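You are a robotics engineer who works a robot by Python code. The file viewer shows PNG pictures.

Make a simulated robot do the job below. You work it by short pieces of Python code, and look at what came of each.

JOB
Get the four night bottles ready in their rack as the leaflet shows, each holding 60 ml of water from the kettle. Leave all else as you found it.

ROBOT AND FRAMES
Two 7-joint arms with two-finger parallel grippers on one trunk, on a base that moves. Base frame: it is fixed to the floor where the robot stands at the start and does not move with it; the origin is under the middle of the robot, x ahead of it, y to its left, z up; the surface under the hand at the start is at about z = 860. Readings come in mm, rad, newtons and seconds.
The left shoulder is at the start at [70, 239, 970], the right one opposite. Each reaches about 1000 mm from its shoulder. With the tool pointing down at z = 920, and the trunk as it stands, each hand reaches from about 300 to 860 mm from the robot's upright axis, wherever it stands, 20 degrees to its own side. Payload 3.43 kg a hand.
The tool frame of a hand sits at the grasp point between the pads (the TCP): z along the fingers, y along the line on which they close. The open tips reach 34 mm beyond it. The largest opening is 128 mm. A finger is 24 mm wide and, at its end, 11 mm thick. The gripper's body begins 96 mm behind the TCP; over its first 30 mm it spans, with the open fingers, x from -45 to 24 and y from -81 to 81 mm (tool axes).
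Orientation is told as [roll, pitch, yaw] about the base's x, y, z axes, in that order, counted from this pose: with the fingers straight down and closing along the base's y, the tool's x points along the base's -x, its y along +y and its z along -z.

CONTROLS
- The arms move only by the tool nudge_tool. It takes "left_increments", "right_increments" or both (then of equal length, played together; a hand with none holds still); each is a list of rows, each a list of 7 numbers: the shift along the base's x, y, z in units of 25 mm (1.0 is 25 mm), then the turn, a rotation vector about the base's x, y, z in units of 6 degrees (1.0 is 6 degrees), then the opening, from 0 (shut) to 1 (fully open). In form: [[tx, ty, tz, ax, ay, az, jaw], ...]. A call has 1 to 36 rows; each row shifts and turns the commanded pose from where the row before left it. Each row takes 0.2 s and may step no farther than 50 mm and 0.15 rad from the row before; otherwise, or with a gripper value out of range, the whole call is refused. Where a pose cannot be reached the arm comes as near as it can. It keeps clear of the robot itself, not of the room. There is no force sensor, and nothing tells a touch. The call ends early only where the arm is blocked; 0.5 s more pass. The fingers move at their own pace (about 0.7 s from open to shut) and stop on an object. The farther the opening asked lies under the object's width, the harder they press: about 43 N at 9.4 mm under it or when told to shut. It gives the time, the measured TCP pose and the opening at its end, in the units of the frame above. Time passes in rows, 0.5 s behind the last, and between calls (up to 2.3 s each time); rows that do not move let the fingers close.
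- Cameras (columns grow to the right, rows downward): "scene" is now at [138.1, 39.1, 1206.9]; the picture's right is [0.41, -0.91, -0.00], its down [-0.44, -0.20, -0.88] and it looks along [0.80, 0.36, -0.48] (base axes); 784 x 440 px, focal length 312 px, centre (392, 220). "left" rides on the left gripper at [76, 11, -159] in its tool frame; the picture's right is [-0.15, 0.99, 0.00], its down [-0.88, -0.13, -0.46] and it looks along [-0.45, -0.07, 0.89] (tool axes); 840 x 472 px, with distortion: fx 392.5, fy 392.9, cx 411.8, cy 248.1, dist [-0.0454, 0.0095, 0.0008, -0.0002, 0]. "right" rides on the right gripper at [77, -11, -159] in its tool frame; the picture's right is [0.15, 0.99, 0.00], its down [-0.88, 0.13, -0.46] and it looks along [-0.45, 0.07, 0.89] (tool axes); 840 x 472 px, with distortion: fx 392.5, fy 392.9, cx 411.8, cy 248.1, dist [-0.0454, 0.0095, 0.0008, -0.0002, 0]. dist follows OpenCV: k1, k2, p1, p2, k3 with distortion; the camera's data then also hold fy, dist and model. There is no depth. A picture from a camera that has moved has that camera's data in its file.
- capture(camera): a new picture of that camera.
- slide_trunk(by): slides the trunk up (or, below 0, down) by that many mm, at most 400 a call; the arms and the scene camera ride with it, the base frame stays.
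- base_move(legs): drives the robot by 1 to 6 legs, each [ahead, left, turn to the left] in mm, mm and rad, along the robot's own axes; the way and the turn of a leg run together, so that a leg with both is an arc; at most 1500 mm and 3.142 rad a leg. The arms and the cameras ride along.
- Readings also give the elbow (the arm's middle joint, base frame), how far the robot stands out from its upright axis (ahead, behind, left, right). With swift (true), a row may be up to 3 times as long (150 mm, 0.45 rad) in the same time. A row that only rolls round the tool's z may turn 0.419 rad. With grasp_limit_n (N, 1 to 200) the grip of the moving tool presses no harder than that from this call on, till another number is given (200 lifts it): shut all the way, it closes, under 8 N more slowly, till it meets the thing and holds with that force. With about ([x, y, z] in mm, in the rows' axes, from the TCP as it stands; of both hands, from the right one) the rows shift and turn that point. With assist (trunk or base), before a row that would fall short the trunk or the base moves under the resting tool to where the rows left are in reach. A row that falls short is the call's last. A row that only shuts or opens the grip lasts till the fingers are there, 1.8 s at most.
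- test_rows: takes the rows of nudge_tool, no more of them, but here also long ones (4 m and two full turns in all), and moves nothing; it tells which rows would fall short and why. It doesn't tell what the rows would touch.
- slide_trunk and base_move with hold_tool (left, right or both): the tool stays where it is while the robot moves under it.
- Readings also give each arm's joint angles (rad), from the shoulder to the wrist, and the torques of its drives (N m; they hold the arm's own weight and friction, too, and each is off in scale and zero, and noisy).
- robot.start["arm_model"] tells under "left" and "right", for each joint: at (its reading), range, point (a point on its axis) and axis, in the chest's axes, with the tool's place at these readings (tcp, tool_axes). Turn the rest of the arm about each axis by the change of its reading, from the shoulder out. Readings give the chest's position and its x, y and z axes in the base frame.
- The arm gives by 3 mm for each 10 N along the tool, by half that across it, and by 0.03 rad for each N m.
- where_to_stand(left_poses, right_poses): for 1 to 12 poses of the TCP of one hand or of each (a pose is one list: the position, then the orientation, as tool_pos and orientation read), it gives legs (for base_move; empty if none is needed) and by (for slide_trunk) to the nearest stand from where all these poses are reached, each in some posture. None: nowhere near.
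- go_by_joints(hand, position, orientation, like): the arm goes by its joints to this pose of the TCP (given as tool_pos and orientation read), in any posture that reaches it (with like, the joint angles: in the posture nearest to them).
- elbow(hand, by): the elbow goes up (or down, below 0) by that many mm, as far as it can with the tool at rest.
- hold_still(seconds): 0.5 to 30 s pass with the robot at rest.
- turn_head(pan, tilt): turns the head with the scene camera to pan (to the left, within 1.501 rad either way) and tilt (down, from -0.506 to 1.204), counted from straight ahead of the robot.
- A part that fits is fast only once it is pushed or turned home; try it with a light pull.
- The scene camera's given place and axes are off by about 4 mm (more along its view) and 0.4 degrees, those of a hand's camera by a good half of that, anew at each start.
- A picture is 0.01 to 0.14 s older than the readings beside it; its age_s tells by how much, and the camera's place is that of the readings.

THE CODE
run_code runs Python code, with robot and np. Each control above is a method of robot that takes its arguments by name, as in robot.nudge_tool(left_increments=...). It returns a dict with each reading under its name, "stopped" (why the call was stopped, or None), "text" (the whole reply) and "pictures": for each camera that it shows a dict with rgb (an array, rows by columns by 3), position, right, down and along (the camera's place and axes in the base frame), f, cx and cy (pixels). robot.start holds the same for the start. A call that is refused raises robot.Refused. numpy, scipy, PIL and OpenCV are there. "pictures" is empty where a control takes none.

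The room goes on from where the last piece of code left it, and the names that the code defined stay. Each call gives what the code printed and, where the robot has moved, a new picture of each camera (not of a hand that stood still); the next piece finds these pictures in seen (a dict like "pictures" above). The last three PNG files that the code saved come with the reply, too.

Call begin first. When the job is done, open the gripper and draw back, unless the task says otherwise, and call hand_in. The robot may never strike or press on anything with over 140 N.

Request:
begin()

```text
The code runs in /workdir/runs/start0.
clock: 0.0
left_tool_pos: [521.5, 437.9, 1062.6]
left_orientation: [-0.002, -0.002, 0.0]
left_grip_width: 127.8
left_joint angles: [-0.314, 2.361, 0.501, 1.569, 2.313, -1.62, 0.347]
left_joint torques: [15.01, 14.71, 7.31, -6.0, 0.09, 0.06, 0.04]
left_elbow: [194.7, 531.7, 1262.3]
right_tool_pos: [506.7, -127.6, 1143.8]
right_orientation: [-0.002, 0.001, 0.0]
right_grip_width: 128.1
right_joint angles: [2.239, 0.459, -1.419, 1.504, -0.949, 2.009, -1.904]
right_joint torques: [28.41, -2.45, 7.7, -2.36, 0.02, -0.05, 0.1]
right_elbow: [381.1, -400.1, 1223.3]
trunk travel left (down, up): [-450.0, 490.0]
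robot x, y, heading: [-1.3, 0.4, 0.002]
stands out: [572.0, 299.0, 616.0, 476.0]
chest position: [2.7, 0.8, 969.7]
chest axes: [[1.0, 0.0, -0.0034], [0.0, 1.0, -0.0009], [0.0034, 0.0009, 1.0]]
head pan, tilt: [0.424, 0.496]
at 0 s; pictures: scene, right, left
```

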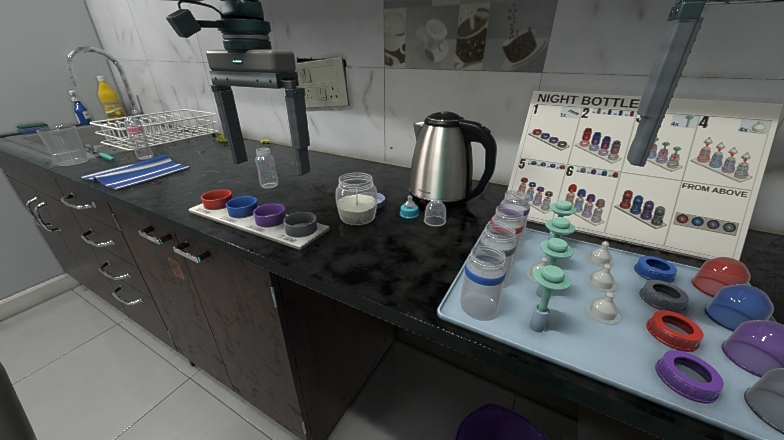

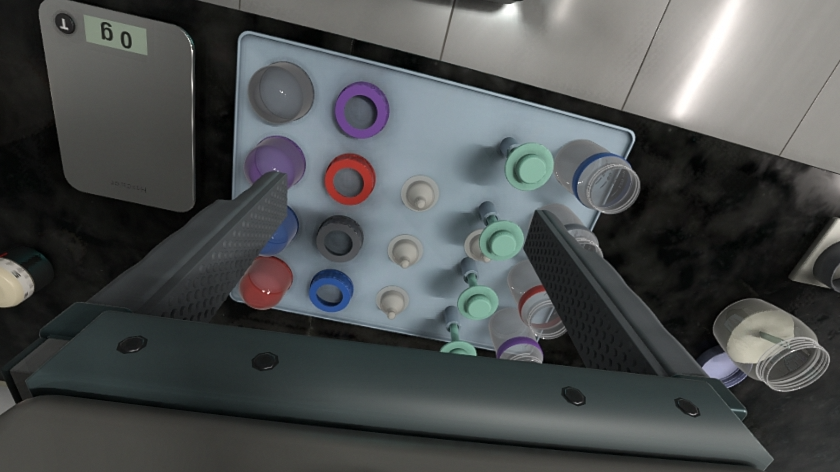

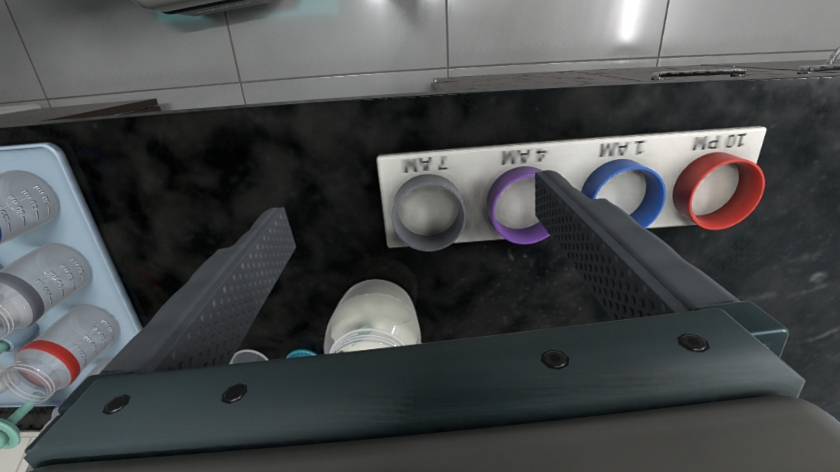

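```python
import numpy as np, cv2, json
from PIL import Image
s=robot.start
print(s.keys())
for k,v in s.items():
    if k not in('pictures','text'): print(k,v)
for c,p in s['pictures'].items():
    print(c,{k:(v if k!='rgb' else v.shape) for k,v in p.items()})
def save(img,name,box=None,z=1):
    if box is not None:
        x0,y0,x1,y1=box; img=img[y0:y1,x0:x1]
    if z!=1: img=cv2.resize(img,None,fx=z,fy=z,interpolation=cv2.INTER_CUBIC)
    Image.fromarray(np.ascontiguousarray(img)).save(name)
save(s['pictures']['scene']['rgb'],'a.png',(490,80,784,270),4)
print([m for m in dir(robot) if not m.startswith('_')])
```

```text
dict_keys(['stopped', 'text', 'clock', 'left_tool_pos', 'left_orientation', 'left_grip_width', 'left_joint angles', 'left_joint torques', 'left_elbow', 'right_tool_pos', 'right_orientation', 'right_grip_width', 'right_joint angles', 'right_joint torques', 'right_elbow', 'trunk travel left (down, up)', 'robot x, y, heading', 'stands out', 'chest position', 'chest axes', 'head pan, tilt', 'pictures', 'arm_model'])
stopped None
clock 0.0
left_tool_pos [521.5, 437.9, 1062.6]
left_orientation [-0.002, -0.002, 0.0]
left_grip_width 127.8
left_joint angles [-0.314, 2.361, 0.501, 1.569, 2.313, -1.62, 0.347]
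left_joint torques [15.01, 14.71, 7.31, -6.0, 0.09, 0.06, 0.04]
left_elbow [194.7, 531.7, 1262.3]
right_tool_pos [506.7, -127.6, 1143.8]
right_orientation [-0.002, 0.001, 0.0]
right_grip_width 128.1
right_joint angles [2.239, 0.459, -1.419, 1.504, -0.949, 2.009, -1.904]
right_joint torques [28.41, -2.45, 7.7, -2.36, 0.02, -0.05, 0.1]
right_elbow [381.1, -400.1, 1223.3]
trunk travel left (down, up) [-450.0, 490.0]
robot x, y, heading [-1.3, 0.4, 0.002]
stands out [572.0, 299.0, 616.0, 476.0]
chest position [2.7, 0.8, 969.7]
chest axes [[1.0, 0.0, -0.0034], [0.0, 1.0, -0.0009], [0.0034, 0.0009, 1.0]]
head pan, tilt [0.424, 0.496]
arm_model {'left': {'at': [-0.31398, 2.36126, 0.50126, 1.56888, 2.31308, -1.62001, 0.34732], 'range': [[-1.15192, 2.96706], [-0.40143, 2.56563], [-2.56563, 2.56563], [0.03491, 2.51327], [-2.86234, 2.86234], [-2.00713, 2.00713], [-3.00197, 3.00197]], 'point': [[66.7, 162.4, 0.7], [66.7, 238.5, 0.8], [94.6, 328.9, 87.9], [190.4, 528.5, 292.7], [298.5, 514.8, 320.8], [513.4, 436.9, 333.3], [513.7, 437.0, 278.3]], 'axis': [[0.0, -1.0, -0.0009], [0.9522, 0.0003, -0.3056], [-0.2172, -0.7028, -0.6774], [0.269, 0.624, -0.7337], [-0.9387, 0.3402, -0.0549], [-0.3405, -0.9402, -0.0031], [-0.0065, -0.001, 1.0]], 'slides': [False, False, False, False, False, False, False], 'tcp': [514.9, 437.2, 97.3], 'tool_axes': [[-1.0, 0.0002, -0.0065], [0.0002, 1.0, 0.001], [0.0065, 0.001, -1.0]]}, 'right': {'at': [2.23908, 0.45815, -1.4193, 1.50412, -0.94963, 2.0094, -1.90485], 'range': [[-1.15192, 2.96706], [-0.40143, 2.56563], [-2.56563, 2.56563], [0.03491, 2.51327], [-2.86234, 2.86234], [-2.00713, 2.00713], [-3.00197, 3.00197]], 'point': [[66.7, -164.2, 0.4], [66.7, -240.3, 0.4], [156.9, -297.3, 72.0], [375.5, -401.1, 252.0], [429.6, -325.4, 315.4], [497.0, -129.8, 413.2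], [497.3, -129.7, 358.2]], 'axis': [[0.0, -1.0, -0.0009], [0.6223, 0.0007, -0.7828], [0.702, -0.4428, 0.5577], [-0.6674, -0.136, 0.7322], [0.2946, 0.8548, 0.4273], [-0.9446, 0.3282, -0.0053], [0.006, 0.001, -1.0]], 'slides': [False, False, False, False, False, False, False], 'tcp': [498.4, -129.5, 177.2], 'tool_axes': [[-1.0, 0.0004, -0.006], [0.0004, 1.0, 0.001], [0.006, 0.001, -1.0]]}}
scene {'position': array([ 138.1,   39.1, 1206.9]), 'right': array([ 4.121e-01, -9.111e-01, -6.000e-04]), 'down': array([-0.4368, -0.197 , -0.8777]), 'along': array([ 0.7996,  0.3619, -0.4791]), 'f': 311.5, 'cx': 392.0, 'cy': 220.0, 'age_s': 0.032, 'rgb': (440, 784, 3)}
right {'position': array([ 430. , -138.2, 1302.9]), 'right': array([-0.1463,  0.9893, -0.001 ]), 'down': array([0.8803, 0.1307, 0.456 ]), 'along': array([ 0.4513,  0.0658, -0.89  ]), 'f': 392.5, 'cx': 411.8, 'cy': 248.1, 'fy': 392.9, 'dist': array([-0.0454,  0.0095,  0.0008, -0.0002,  0.    ]), 'model': 'radial', 'age_s': 0.02, 'rgb': (472, 840, 3)}
left {'position': array([ 446.7,  450.6, 1220.2]), 'right': array([ 1.460e-01,  9.893e-01, -7.000e-04]), 'down': array([ 0.8808, -0.1297,  0.4555]), 'along': array([ 0.4504, -0.0671, -0.8902]), 'f': 392.5, 'cx': 411.8, 'cy': 248.1, 'fy': 392.9, 'dist': array([-0.0454,  0.0095,  0.0008, -0.0002,  0.    ]), 'model': 'radial', 'age_s': 0.039, 'rgb': (472, 840, 3)}
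['Refused', 'start']
at 0 s; pictures: a.png
```

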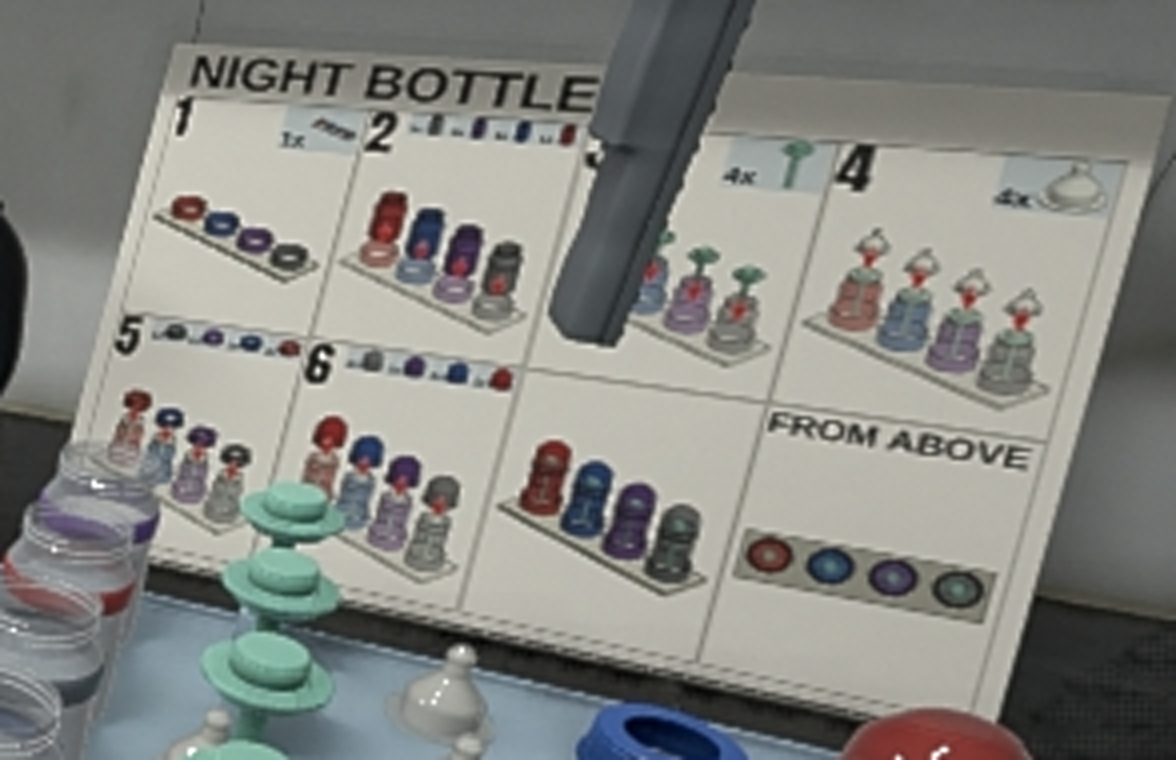

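```python
pics={}
for i,(pan,tilt) in enumerate([(-0.7,0.5),(-0.1,0.45),(0.75,0.45)]):
    r=robot.turn_head(pan=pan,tilt=tilt)
    print(r['pictures'].keys())
    p=robot.capture(camera='scene')['pictures']['scene']
    pics['h%d'%i]=p
    save(p['rgb'],'h%d.png'%i,None,2)
print(r['text'])
```

```text
dict_keys([])
dict_keys([])
dict_keys([])
clock: 4.7
left_tool_pos: [521.8, 438.4, 1062.4]
left_orientation: [-0.002, 0.0, 0.0]
left_grip_width: 127.8
left_joint angles: [-0.316, 2.361, 0.501, 1.567, 2.313, -1.621, 0.346]
left_joint torques: [14.81, 15.05, 7.4, -6.02, 0.1, 0.05, 0.01]
left_elbow: [194.7, 531.7, 1262.3]
right_tool_pos: [506.8, -127.5, 1143.4]
right_orientation: [-0.002, 0.001, 0.0]
right_grip_width: 128.1
right_joint angles: [2.238, 0.457, -1.419, 1.504, -0.949, 2.011, -1.904]
right_joint torques: [28.96, -3.17, 7.44, -2.54, 0.06, -0.1, -0.01]
right_elbow: [380.1, -401.7, 1219.6]
trunk travel left (down, up): [-450.0, 490.0]
robot x, y, heading: [-1.3, 0.4, 0.002]
stands out: [573.0, 299.0, 616.0, 476.0]
chest position: [2.7, 0.8, 969.7]
chest axes: [[1.0, 0.0, -0.0034], [0.0, 1.0, -0.0009], [0.0034, 0.0009, 1.0]]
head pan, tilt: [0.749, 0.449]
at 5 s; pictures: scene, h0.png, h1.png, h2.png
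```

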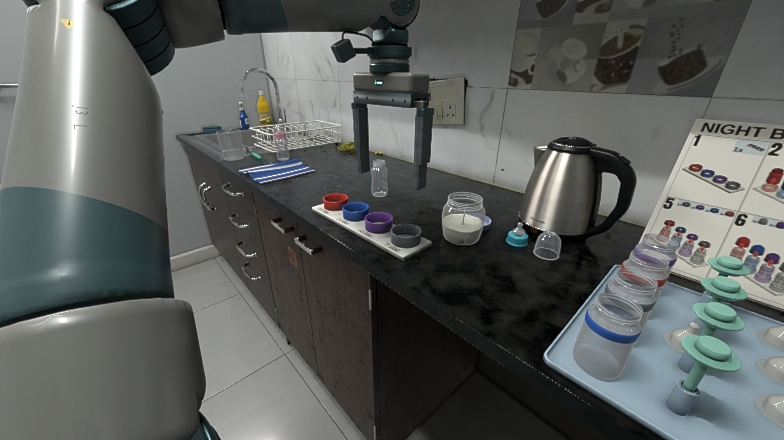

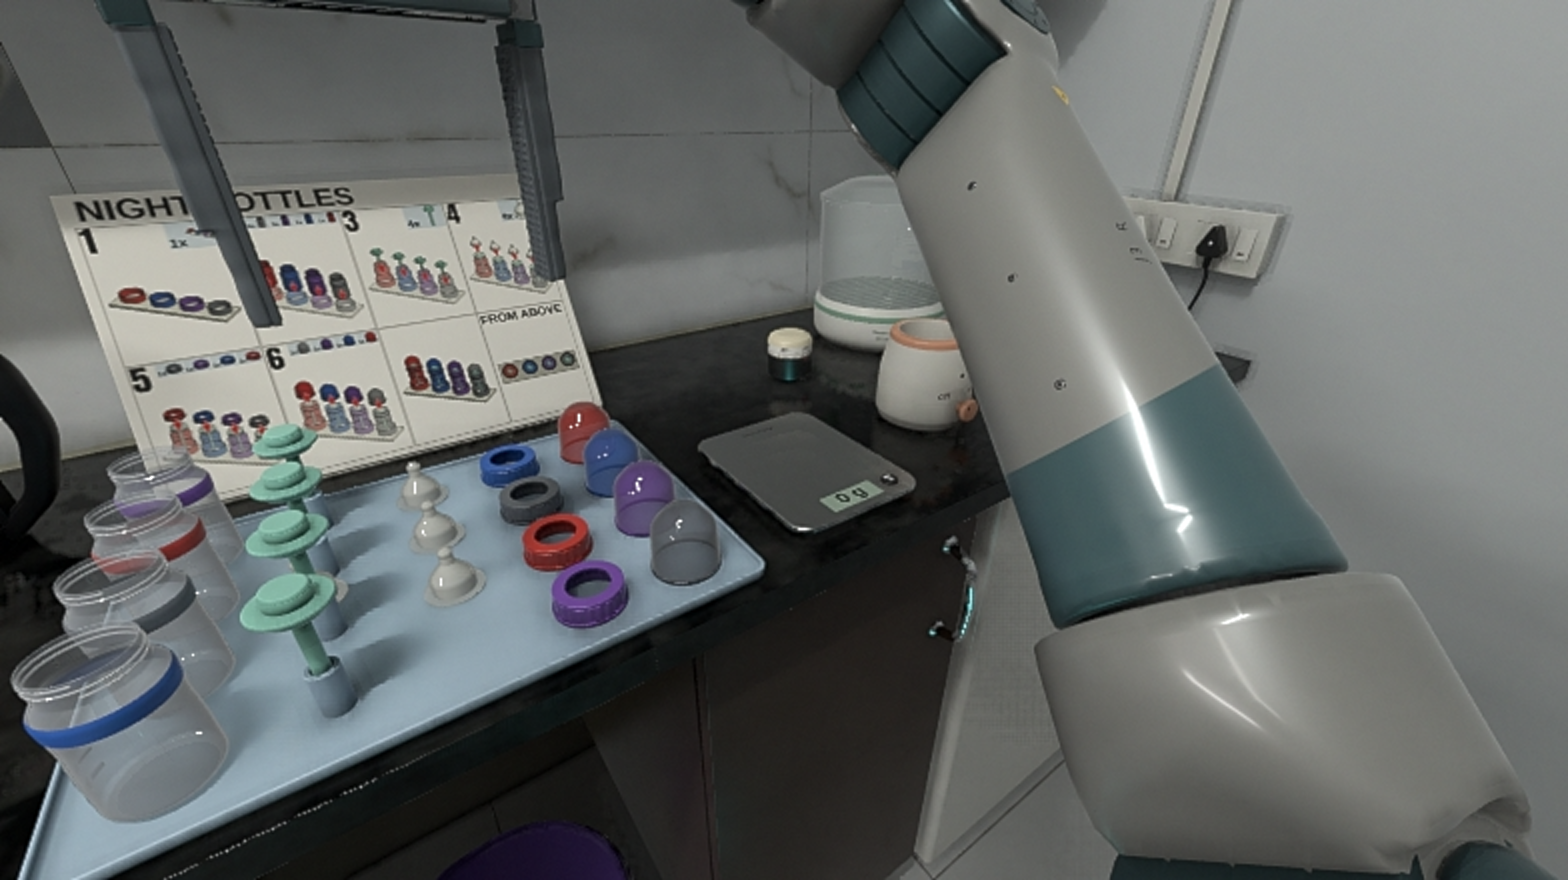

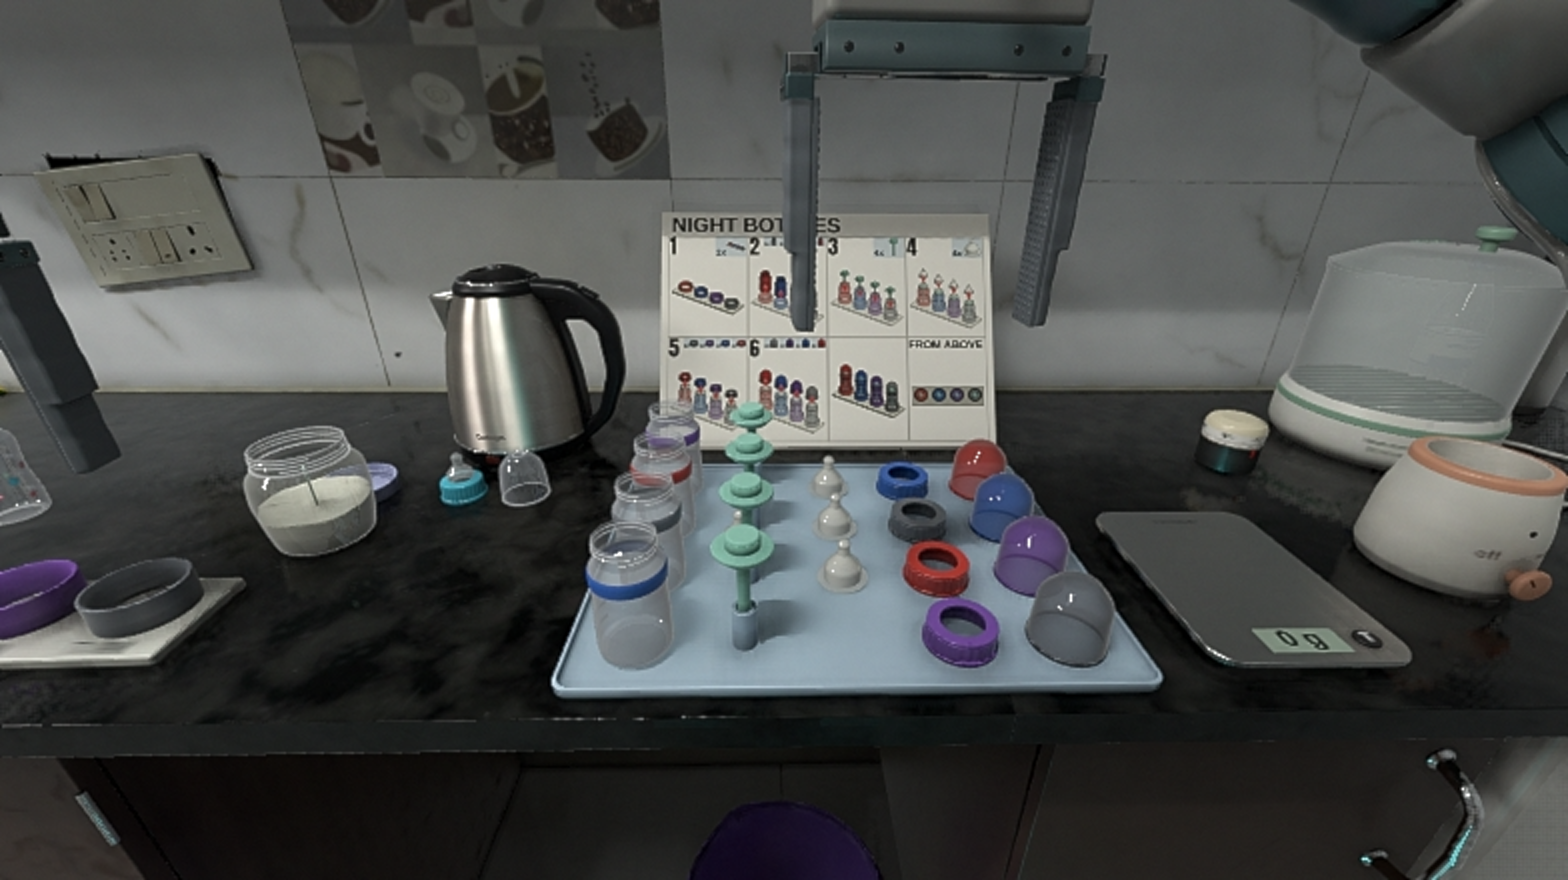

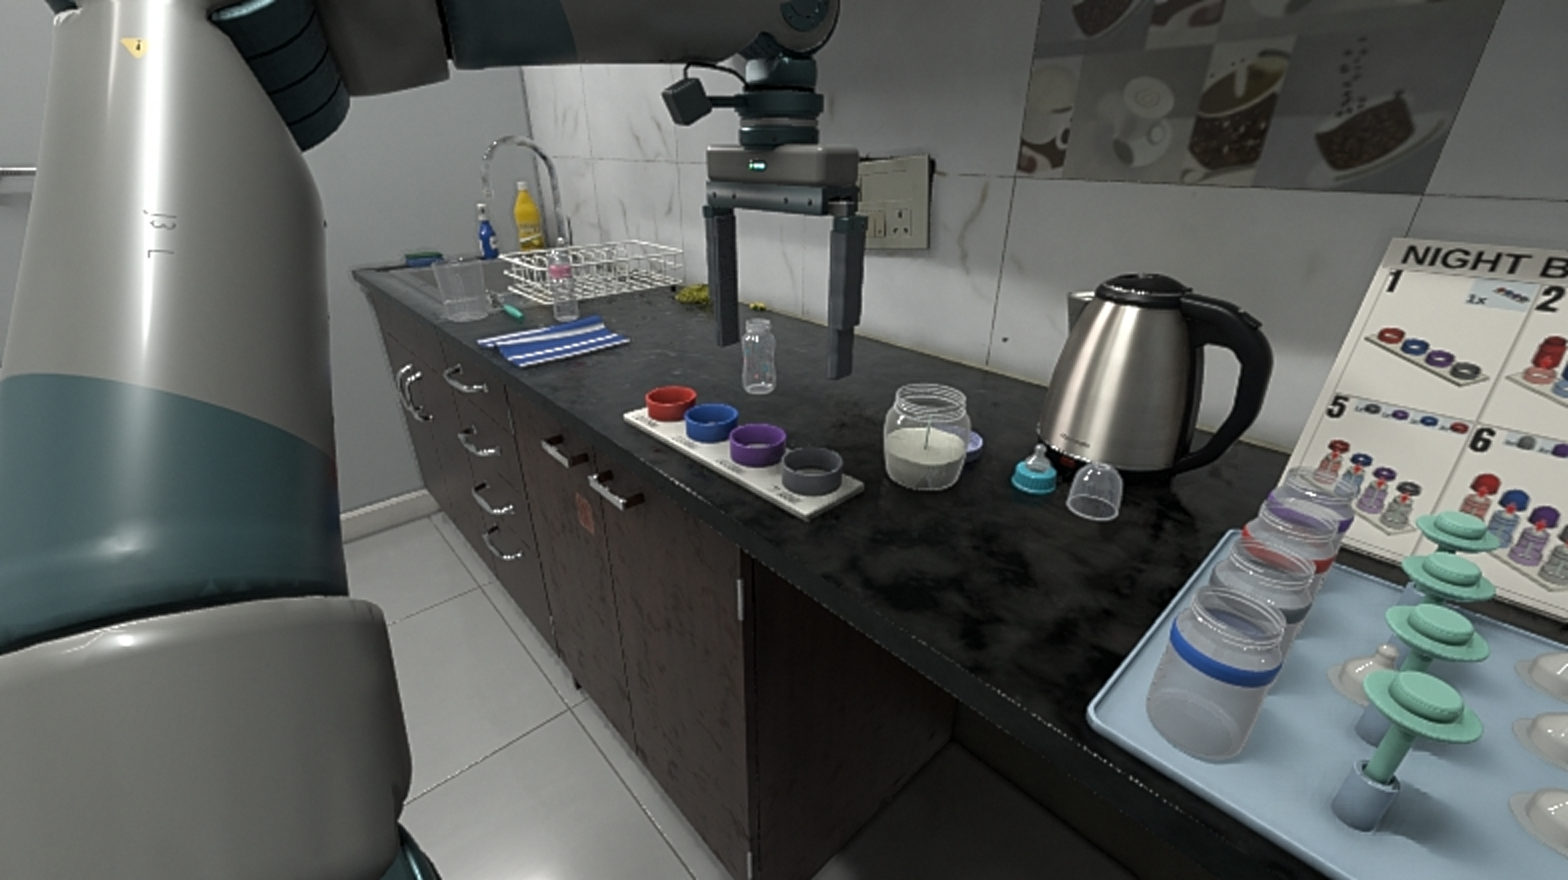

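```python
from scipy.spatial.transform import Rotation as Rot, Slerp
np.set_printoptions(precision=1,suppress=True,linewidth=160)
R0=np.diag([-1.,1,-1])
def RfromO(o): return Rot.from_euler('xyz',o).as_matrix()@R0
def OfromR(R): return Rot.from_matrix(R@R0.T).as_euler('xyz')
def Kd(p):
    K=np.array([[p['f'],0,p['cx']],[0,p.get('fy',p['f']),p['cy']],[0,0,1.]])
    d=np.array(p['dist'],float) if 'dist' in p else np.zeros(5)
    return K,d
def Rc(p): return np.array([p['right'],p['down'],p['along']],float)
def ray(p,u,v):
    K,d=Kd(p)
    n=cv2.undistortPoints(np.array([[[u,v]]],float),K,d)[0,0]
    r=Rc(p).T@np.array([n[0],n[1],1.]); return np.array(p['position'],float),r/np.linalg.norm(r)
def onz(p,u,v,z=860):
    o,r=ray(p,u,v); return o+r*(z-o[2])/r[2]
def proj(p,X):
    X=np.atleast_2d(np.array(X,float)); K,d=Kd(p)
    c=(X-np.array(p['position']))@Rc(p).T
    return cv2.projectPoints(c.reshape(-1,1,3),np.zeros(3),np.zeros(3),K,d)[0].reshape(-1,2)
def tri(obs):
    A=np.zeros((3,3));b=np.zeros(3)
    rs=[ray(p,u,v) for p,u,v in obs]
    for o,r in rs:
        M=np.eye(3)-np.outer(r,r);A+=M;b+=M@o
    X=np.linalg.solve(A,b)
    return X,[round(float(np.linalg.norm(np.cross(X-o,r))),1) for o,r in rs]
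h0,h1,h2=pics['h0'],pics['h1'],pics['h2']
S=robot.start['pictures']
for n,(u,v) in dict(trayNL=(555,695),trayNR=(1160,685),trayFR=(1005,465),edgeL=(100,726),edgeR=(1400,706),wallL=(300,392),wallR=(1100,392),scaleNL=(1215,665),scaleNR=(1410,662),scaleFL=(1097,515),scaleFR=(1235,513),kettle=(520,455),jar=(322,535),leafL=(700,450),leafR=(997,448),cap=(526,495),teat=(462,495),warmer=(1450,560)).items():
    print(n,onz(h1,u/2,v/2))
print('rack',onz(S['left'],378,156,866),onz(S['left'],766,127,866))
for nm,a,b in [('grey',(428,210),(813,463)),('red',(727,190),(671,396))]:
    print(nm,tri([(S['left'],*a),(h2,b[0]/2,b[1]/2)]))
print('blue bottle top',tri([(S['right'],612,186),(h1,624/2,540/2),(h2,1239/2,615/2)]))
print('vent top',tri([(S['right'],532,166),(h1,742/2,536/2),(h2,1424/2,692/2)]))
print('teat top',tri([(S['right'],424,201),(h1,843/2,543/2),(h0,444/2,552/2)]))
```

```text
trayNL [475.3 118.9 860. ]
trayNR [ 441.3 -308.3  860. ]
trayFR [ 771.6 -337.   860. ]
edgeL [479.1 412.7 860. ]
edgeR [ 407.6 -461.   860. ]
wallL [1104.8  637.2  860. ]
wallR [ 985.2 -581.3  860. ]
scaleNL [ 454.8 -360.9  860. ]
scaleNR [ 443.1 -507.8  860. ]
scaleFL [ 657.  -386.1  860. ]
scaleFR [ 646.3 -531.2  860. ]
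kettle [855.3 244.9 860. ]
jar [698.1 390.3 860. ]
leafL [847.2  25.5 860. ]
leafR [ 816.1 -345.9  860. ]
cap [756.6 212.  860. ]
teat [763.5 281.3 860. ]
warmer [ 552.  -669.5  860. ]
rack [528.6 407.3 866. ] [550.8 758.4 866. ]
grey (array([576.1, 445.4, 895.8]), [0.8, 0.8])
red (array([593.6, 711.2, 895.9]), [0.7, 0.7])
blue bottle top (array([514.5,  63.3, 957.7]), [2.0, 3.0, 1.1])
vent top (array([507.4, -17.2, 960.4]), [1.8, 2.0, 0.8])
teat top (array([ 574.5, -102.9,  903.9]), [1.2, 1.0, 1.0])
at 5 s; pictures: none, as the robot has not moved
```

```python
import time
ST={k:v for k,v in r.items() if k!='pictures'}
JAW={'left':1.0,'right':1.0}
def upd(r):
    for k,v in r.items():
        if k!='pictures': ST[k]=v
    if r.get('stopped'): print('STOPPED:',r['stopped'])
    return r
def pose(h): return np.array(ST[h+'_tool_pos'],float),RfromO(ST[h+'_orientation'])
def show(h):
    print(h,np.array(ST[h+'_tool_pos']),np.round(np.degrees(ST[h+'_orientation']),1),'w',ST[h+'_grip_width'],'q',ST[h+'_joint angles'],'el',ST[h+'_elbow'],'t',ST['clock'])
def seg(p0,Ra,p1,Rb,jaw,v=35,w=0.12,ease=True):
    d=np.array(p1,float)-p0; rv=Rot.from_matrix(Rb@Ra.T).as_rotvec()
    n0=max(np.linalg.norm(d)/v,np.linalg.norm(rv)/w,1e-6)
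    if ease and n0>2:
        n=int(np.ceil(n0+1.0)); wt=np.ones(n); wt[0]=wt[-1]=0.5
    else:
        n=int(np.ceil(n0)); wt=np.ones(n)
    wt/=wt.sum()
    return [list(d*f/25)+list(np.degrees(rv)*f/6)+[jaw] for f in wt]
def play(h,rows,**kw):
    r=None
    for i in range(0,len(rows),36):
        r=upd(robot.nudge_tool(**{h+'_increments':[[float(x) for x in row] for row in rows[i:i+36]]},**kw))
        JAW[h]=rows[min(i+35,len(rows)-1)][6]
        if r.get('stopped'): print(r['text'][:600]); break
    return r
def mkrows(h,wps,jaw=None,v=35,w=0.12):
    p,R=pose(h); rows=[]
    jaw=JAW[h] if jaw is None else jaw
    for wp in wps:
        p1,R1=wp[0],wp[1]
        p1=p if p1 is None else np.array(p1,float); R1=R if R1 is None else R1
        rows+=seg(p,R,p1,R1,jaw,wp[2] if len(wp)>2 else v,w); p,R=p1,R1
    return rows
def path(h,wps,jaw=None,v=35,w=0.12,**kw):
    return play(h,mkrows(h,wps,jaw,v,w),**kw)
def move(h,p=None,R=None,jaw=None,v=35,w=0.12,**kw): return path(h,[(p,R)],jaw,v,w,**kw)
def test(h,wps):
    p,R=pose(h); rows=[]
    for p1,R1 in wps:
        p1=p if p1 is None else np.array(p1,float); R1=R if R1 is None else R1
        rv=Rot.from_matrix(R1@R.T).as_rotvec()
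        rows.append([float(x) for x in list((p1-p)/25)+list(np.degrees(rv)/6)+[JAW[h]]]); p,R=p1,R1
    t=robot.test_rows(**{h+'_increments':rows}); print(t['text']); return t
def O(r,p,y): return RfromO(np.radians([r,p,y]))
def cap(c): return robot.capture(camera=c)['pictures'][c]
def grip(h,jaw,n=1,**kw): return play(h,[[0,0,0,0,0,0,jaw]]*n,**kw)
test('right',[([680,-150,1130],O(0,-55,-6))])
```

```text
every row is in reach
at 5 s; pictures: scene
```

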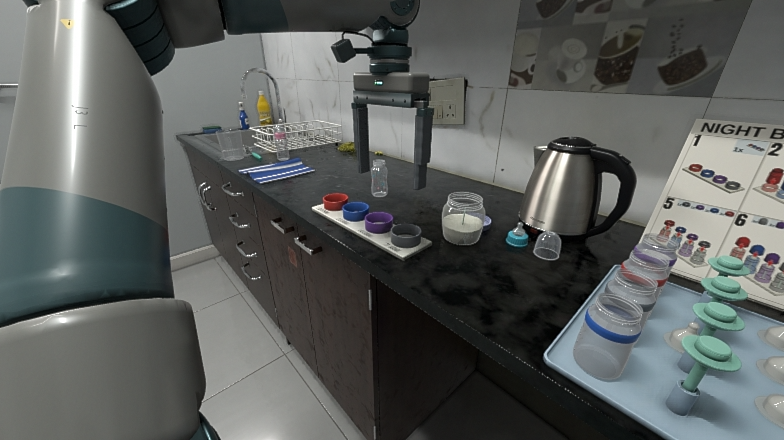

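```python
move('right',[750,-165,1110],O(0,-50,-6)); show('right')
p=cap('right'); pics['leaf']=p
def rot180(im): return np.ascontiguousarray(im[::-1,::-1])
save(rot180(p['rgb']),'a.png',None,2)
```

```text
right [ 749.5 -165.  1111.9] [  0.  -49.7  -5.5] w 128.1 q [2.236, 0.52, -1.766, 1.599, -1.799, 1.349, -1.943] el [379.4, -425.1, 1204.1] t 7.7
at 8 s; pictures: scene, right, a.png
```

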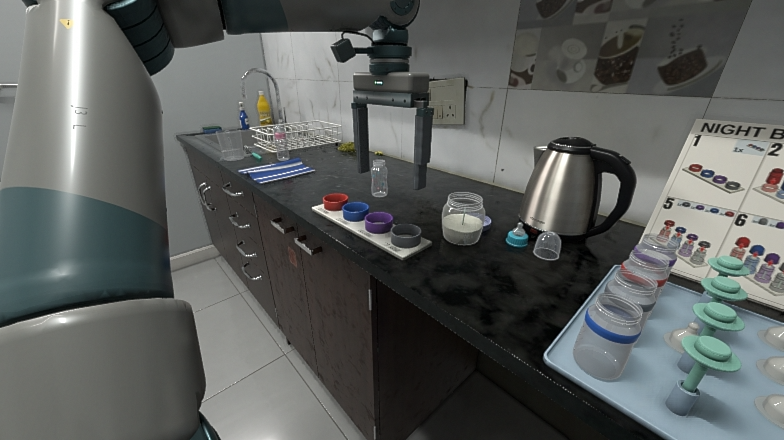

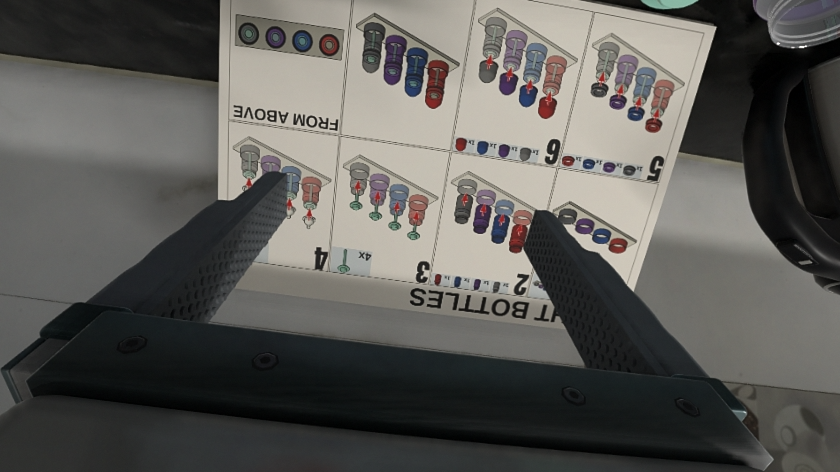

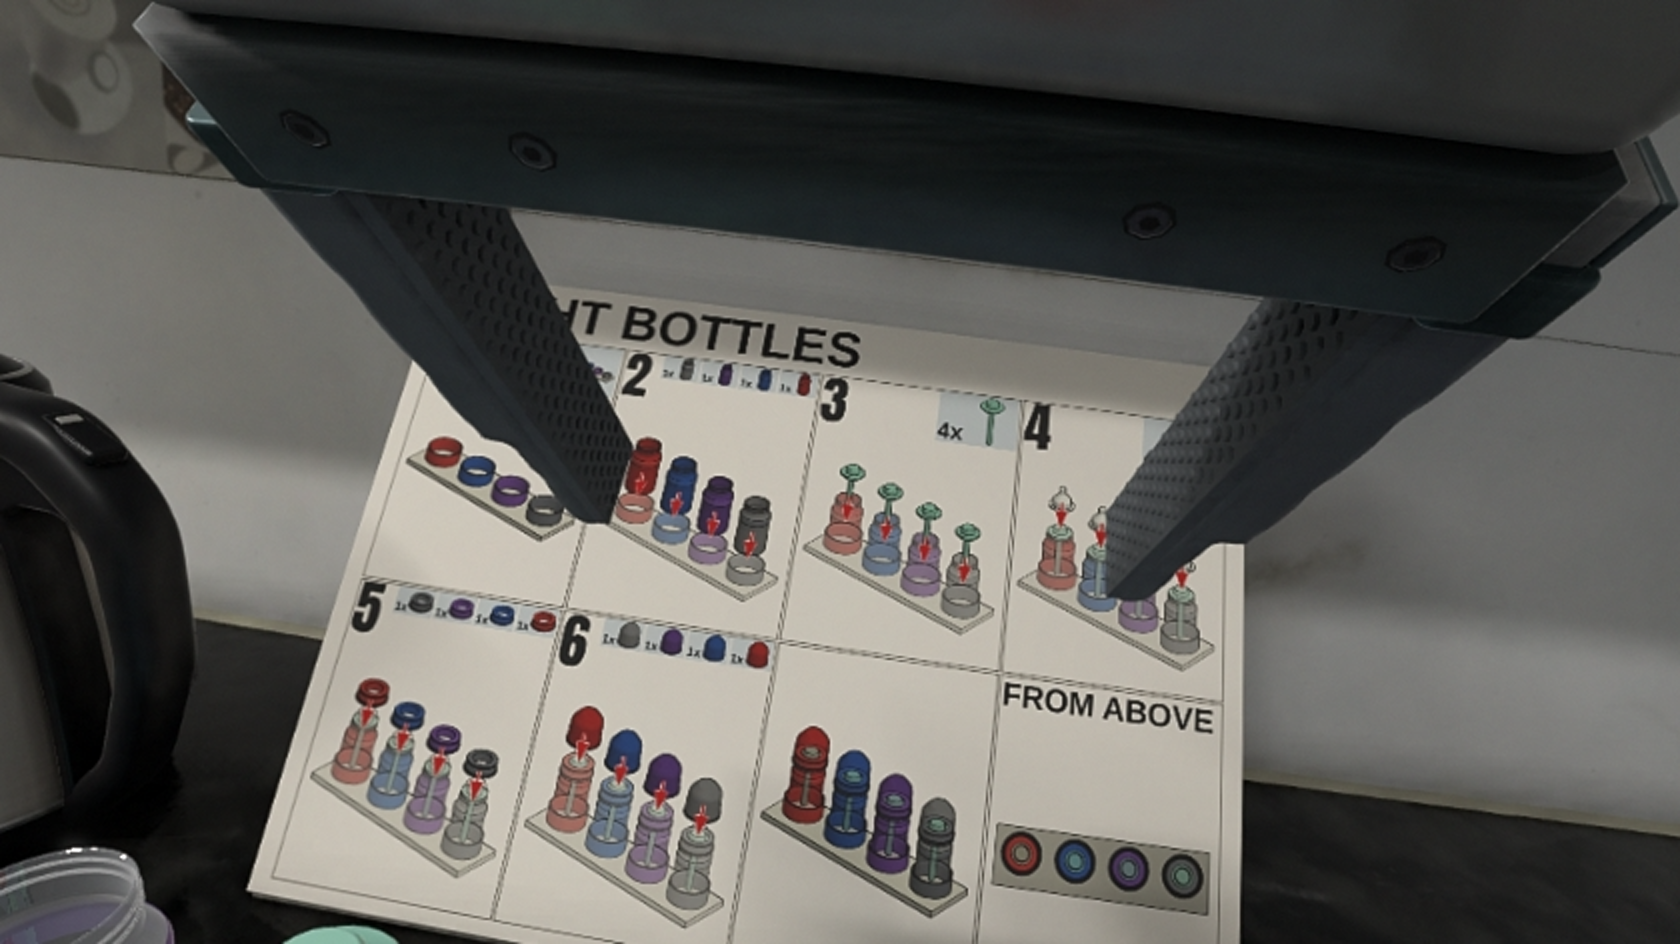

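```python
im=rot180(p['rgb'])
save(im,'a.png',(120,270,400,472),5)
save(im,'b.png',(380,170,640,472),4)
def ur(u,v,z=2): return 839-u/z,471-v/z
print(tri([(p,*ur(248,890)),(h1,665/2,450/2)]))
print(tri([(p,*ur(1022,853)),(h1,920/2,395/2)]))
print(tri([(p,*ur(852,471)),(h1,845/2,273/2)]))
print(tri([(p,*ur(444,450)),(h1,686/2,287/2)]))
```

```text
(array([850.1,  70.2, 863.1]), [2.7, 2.7])
(array([ 860.9, -257. ,  917. ]), [2.4, 2.4])
(array([ 957.4, -170.5, 1052.4]), [0.1, 0.1])
(array([ 957.5,   35.3, 1039.4]), [0.8, 0.8])
at 8 s; pictures: a.png, b.png
```

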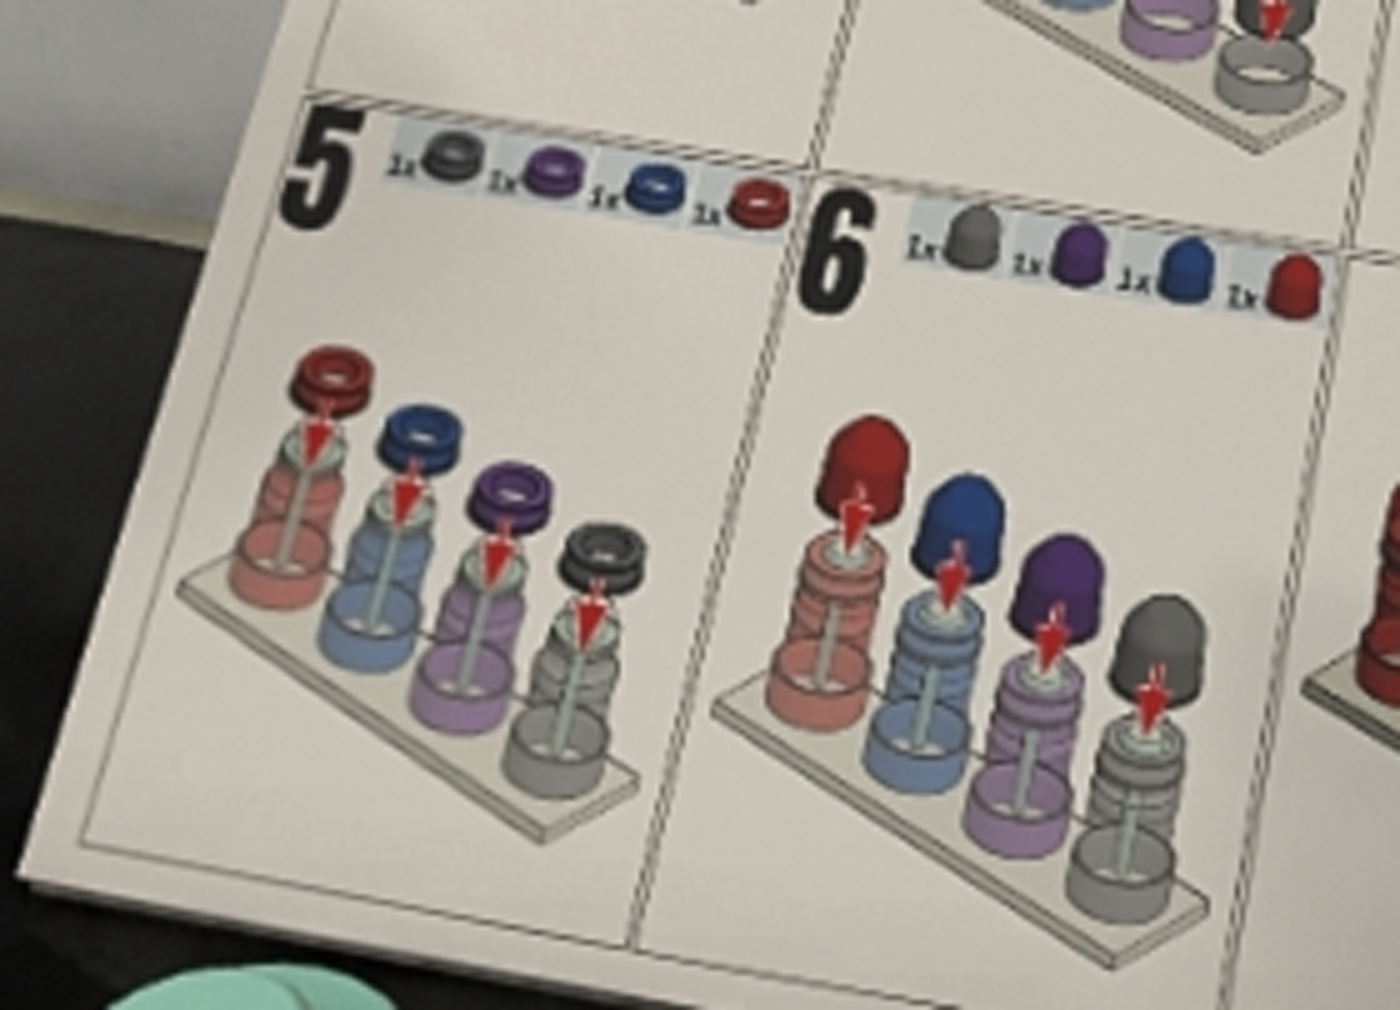

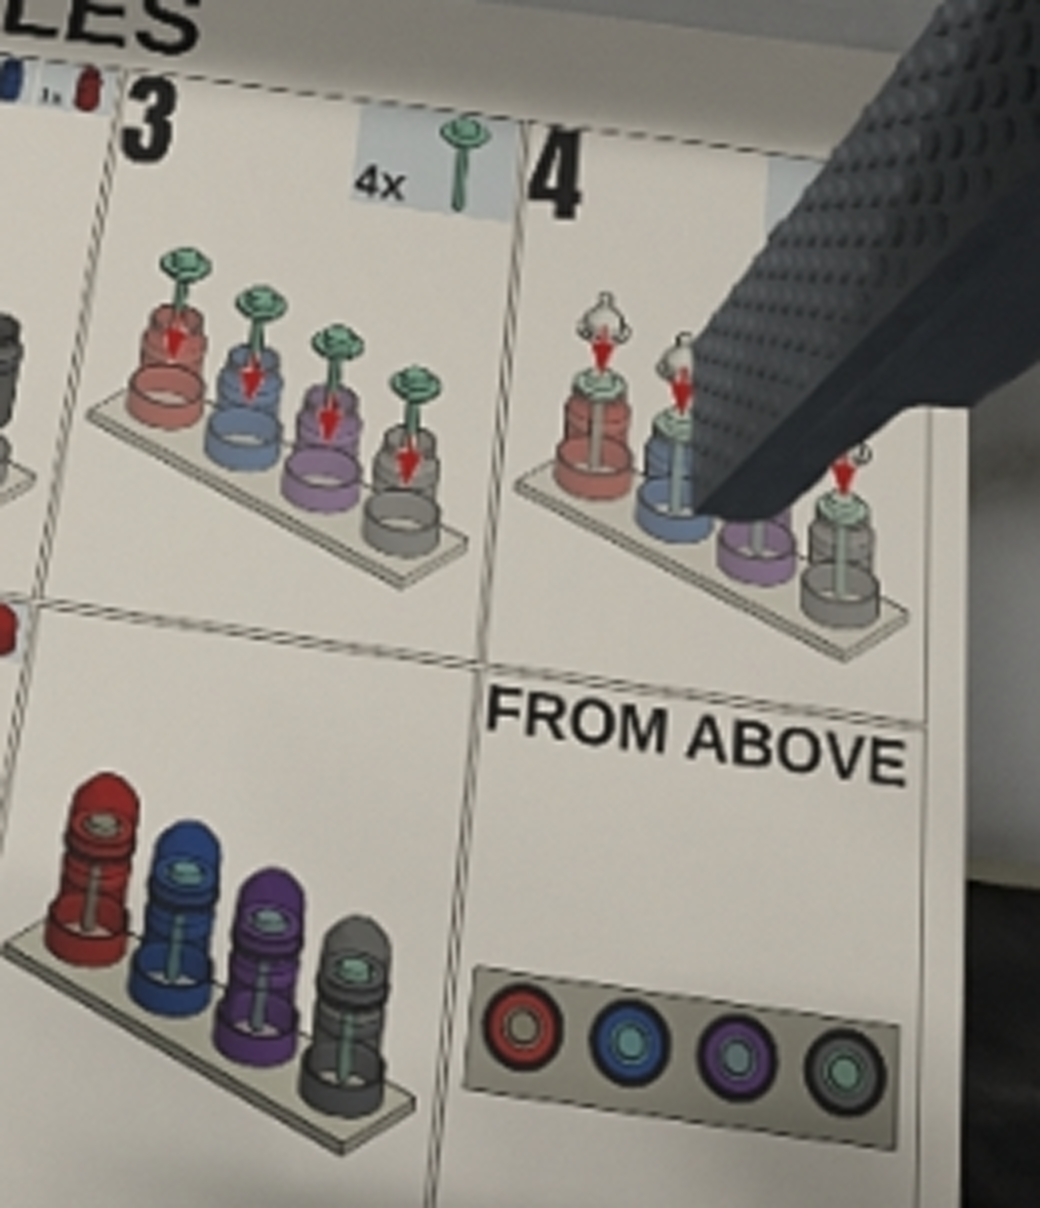

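```python
move('right',[730,40,1150],O(0,-50,30)); show('right')
p=cap('right'); pics['k1']=p
save(rot180(p['rgb']),'a.png',None,2)
move('left',[720,330,1130],O(0,-55,-10)); show('left')
p=cap('left'); pics['k2']=p
save(rot180(p['rgb']),'b.png',None,2)
upd(robot.turn_head(pan=0.25,tilt=0.4))
pics['k3']=cap('scene')
```

```text
right [ 727.6   39.3 1149.7] [  0.3 -50.2  29.3] w 128.1 q [2.157, 0.312, -1.567, 1.422, -1.588, 1.126, -2.416] el [420.2, -340.2, 1201.9] t 9.7
left [ 721.2  330.1 1128.5] [ -0.1 -55.1  -9.7] w 127.8 q [-0.414, 2.388, 0.641, 1.705, 1.789, -0.668, 0.639] el [223.9, 517.0, 1258.8] t 13.0
at 14 s; pictures: scene, right, left, a.png, b.png
```

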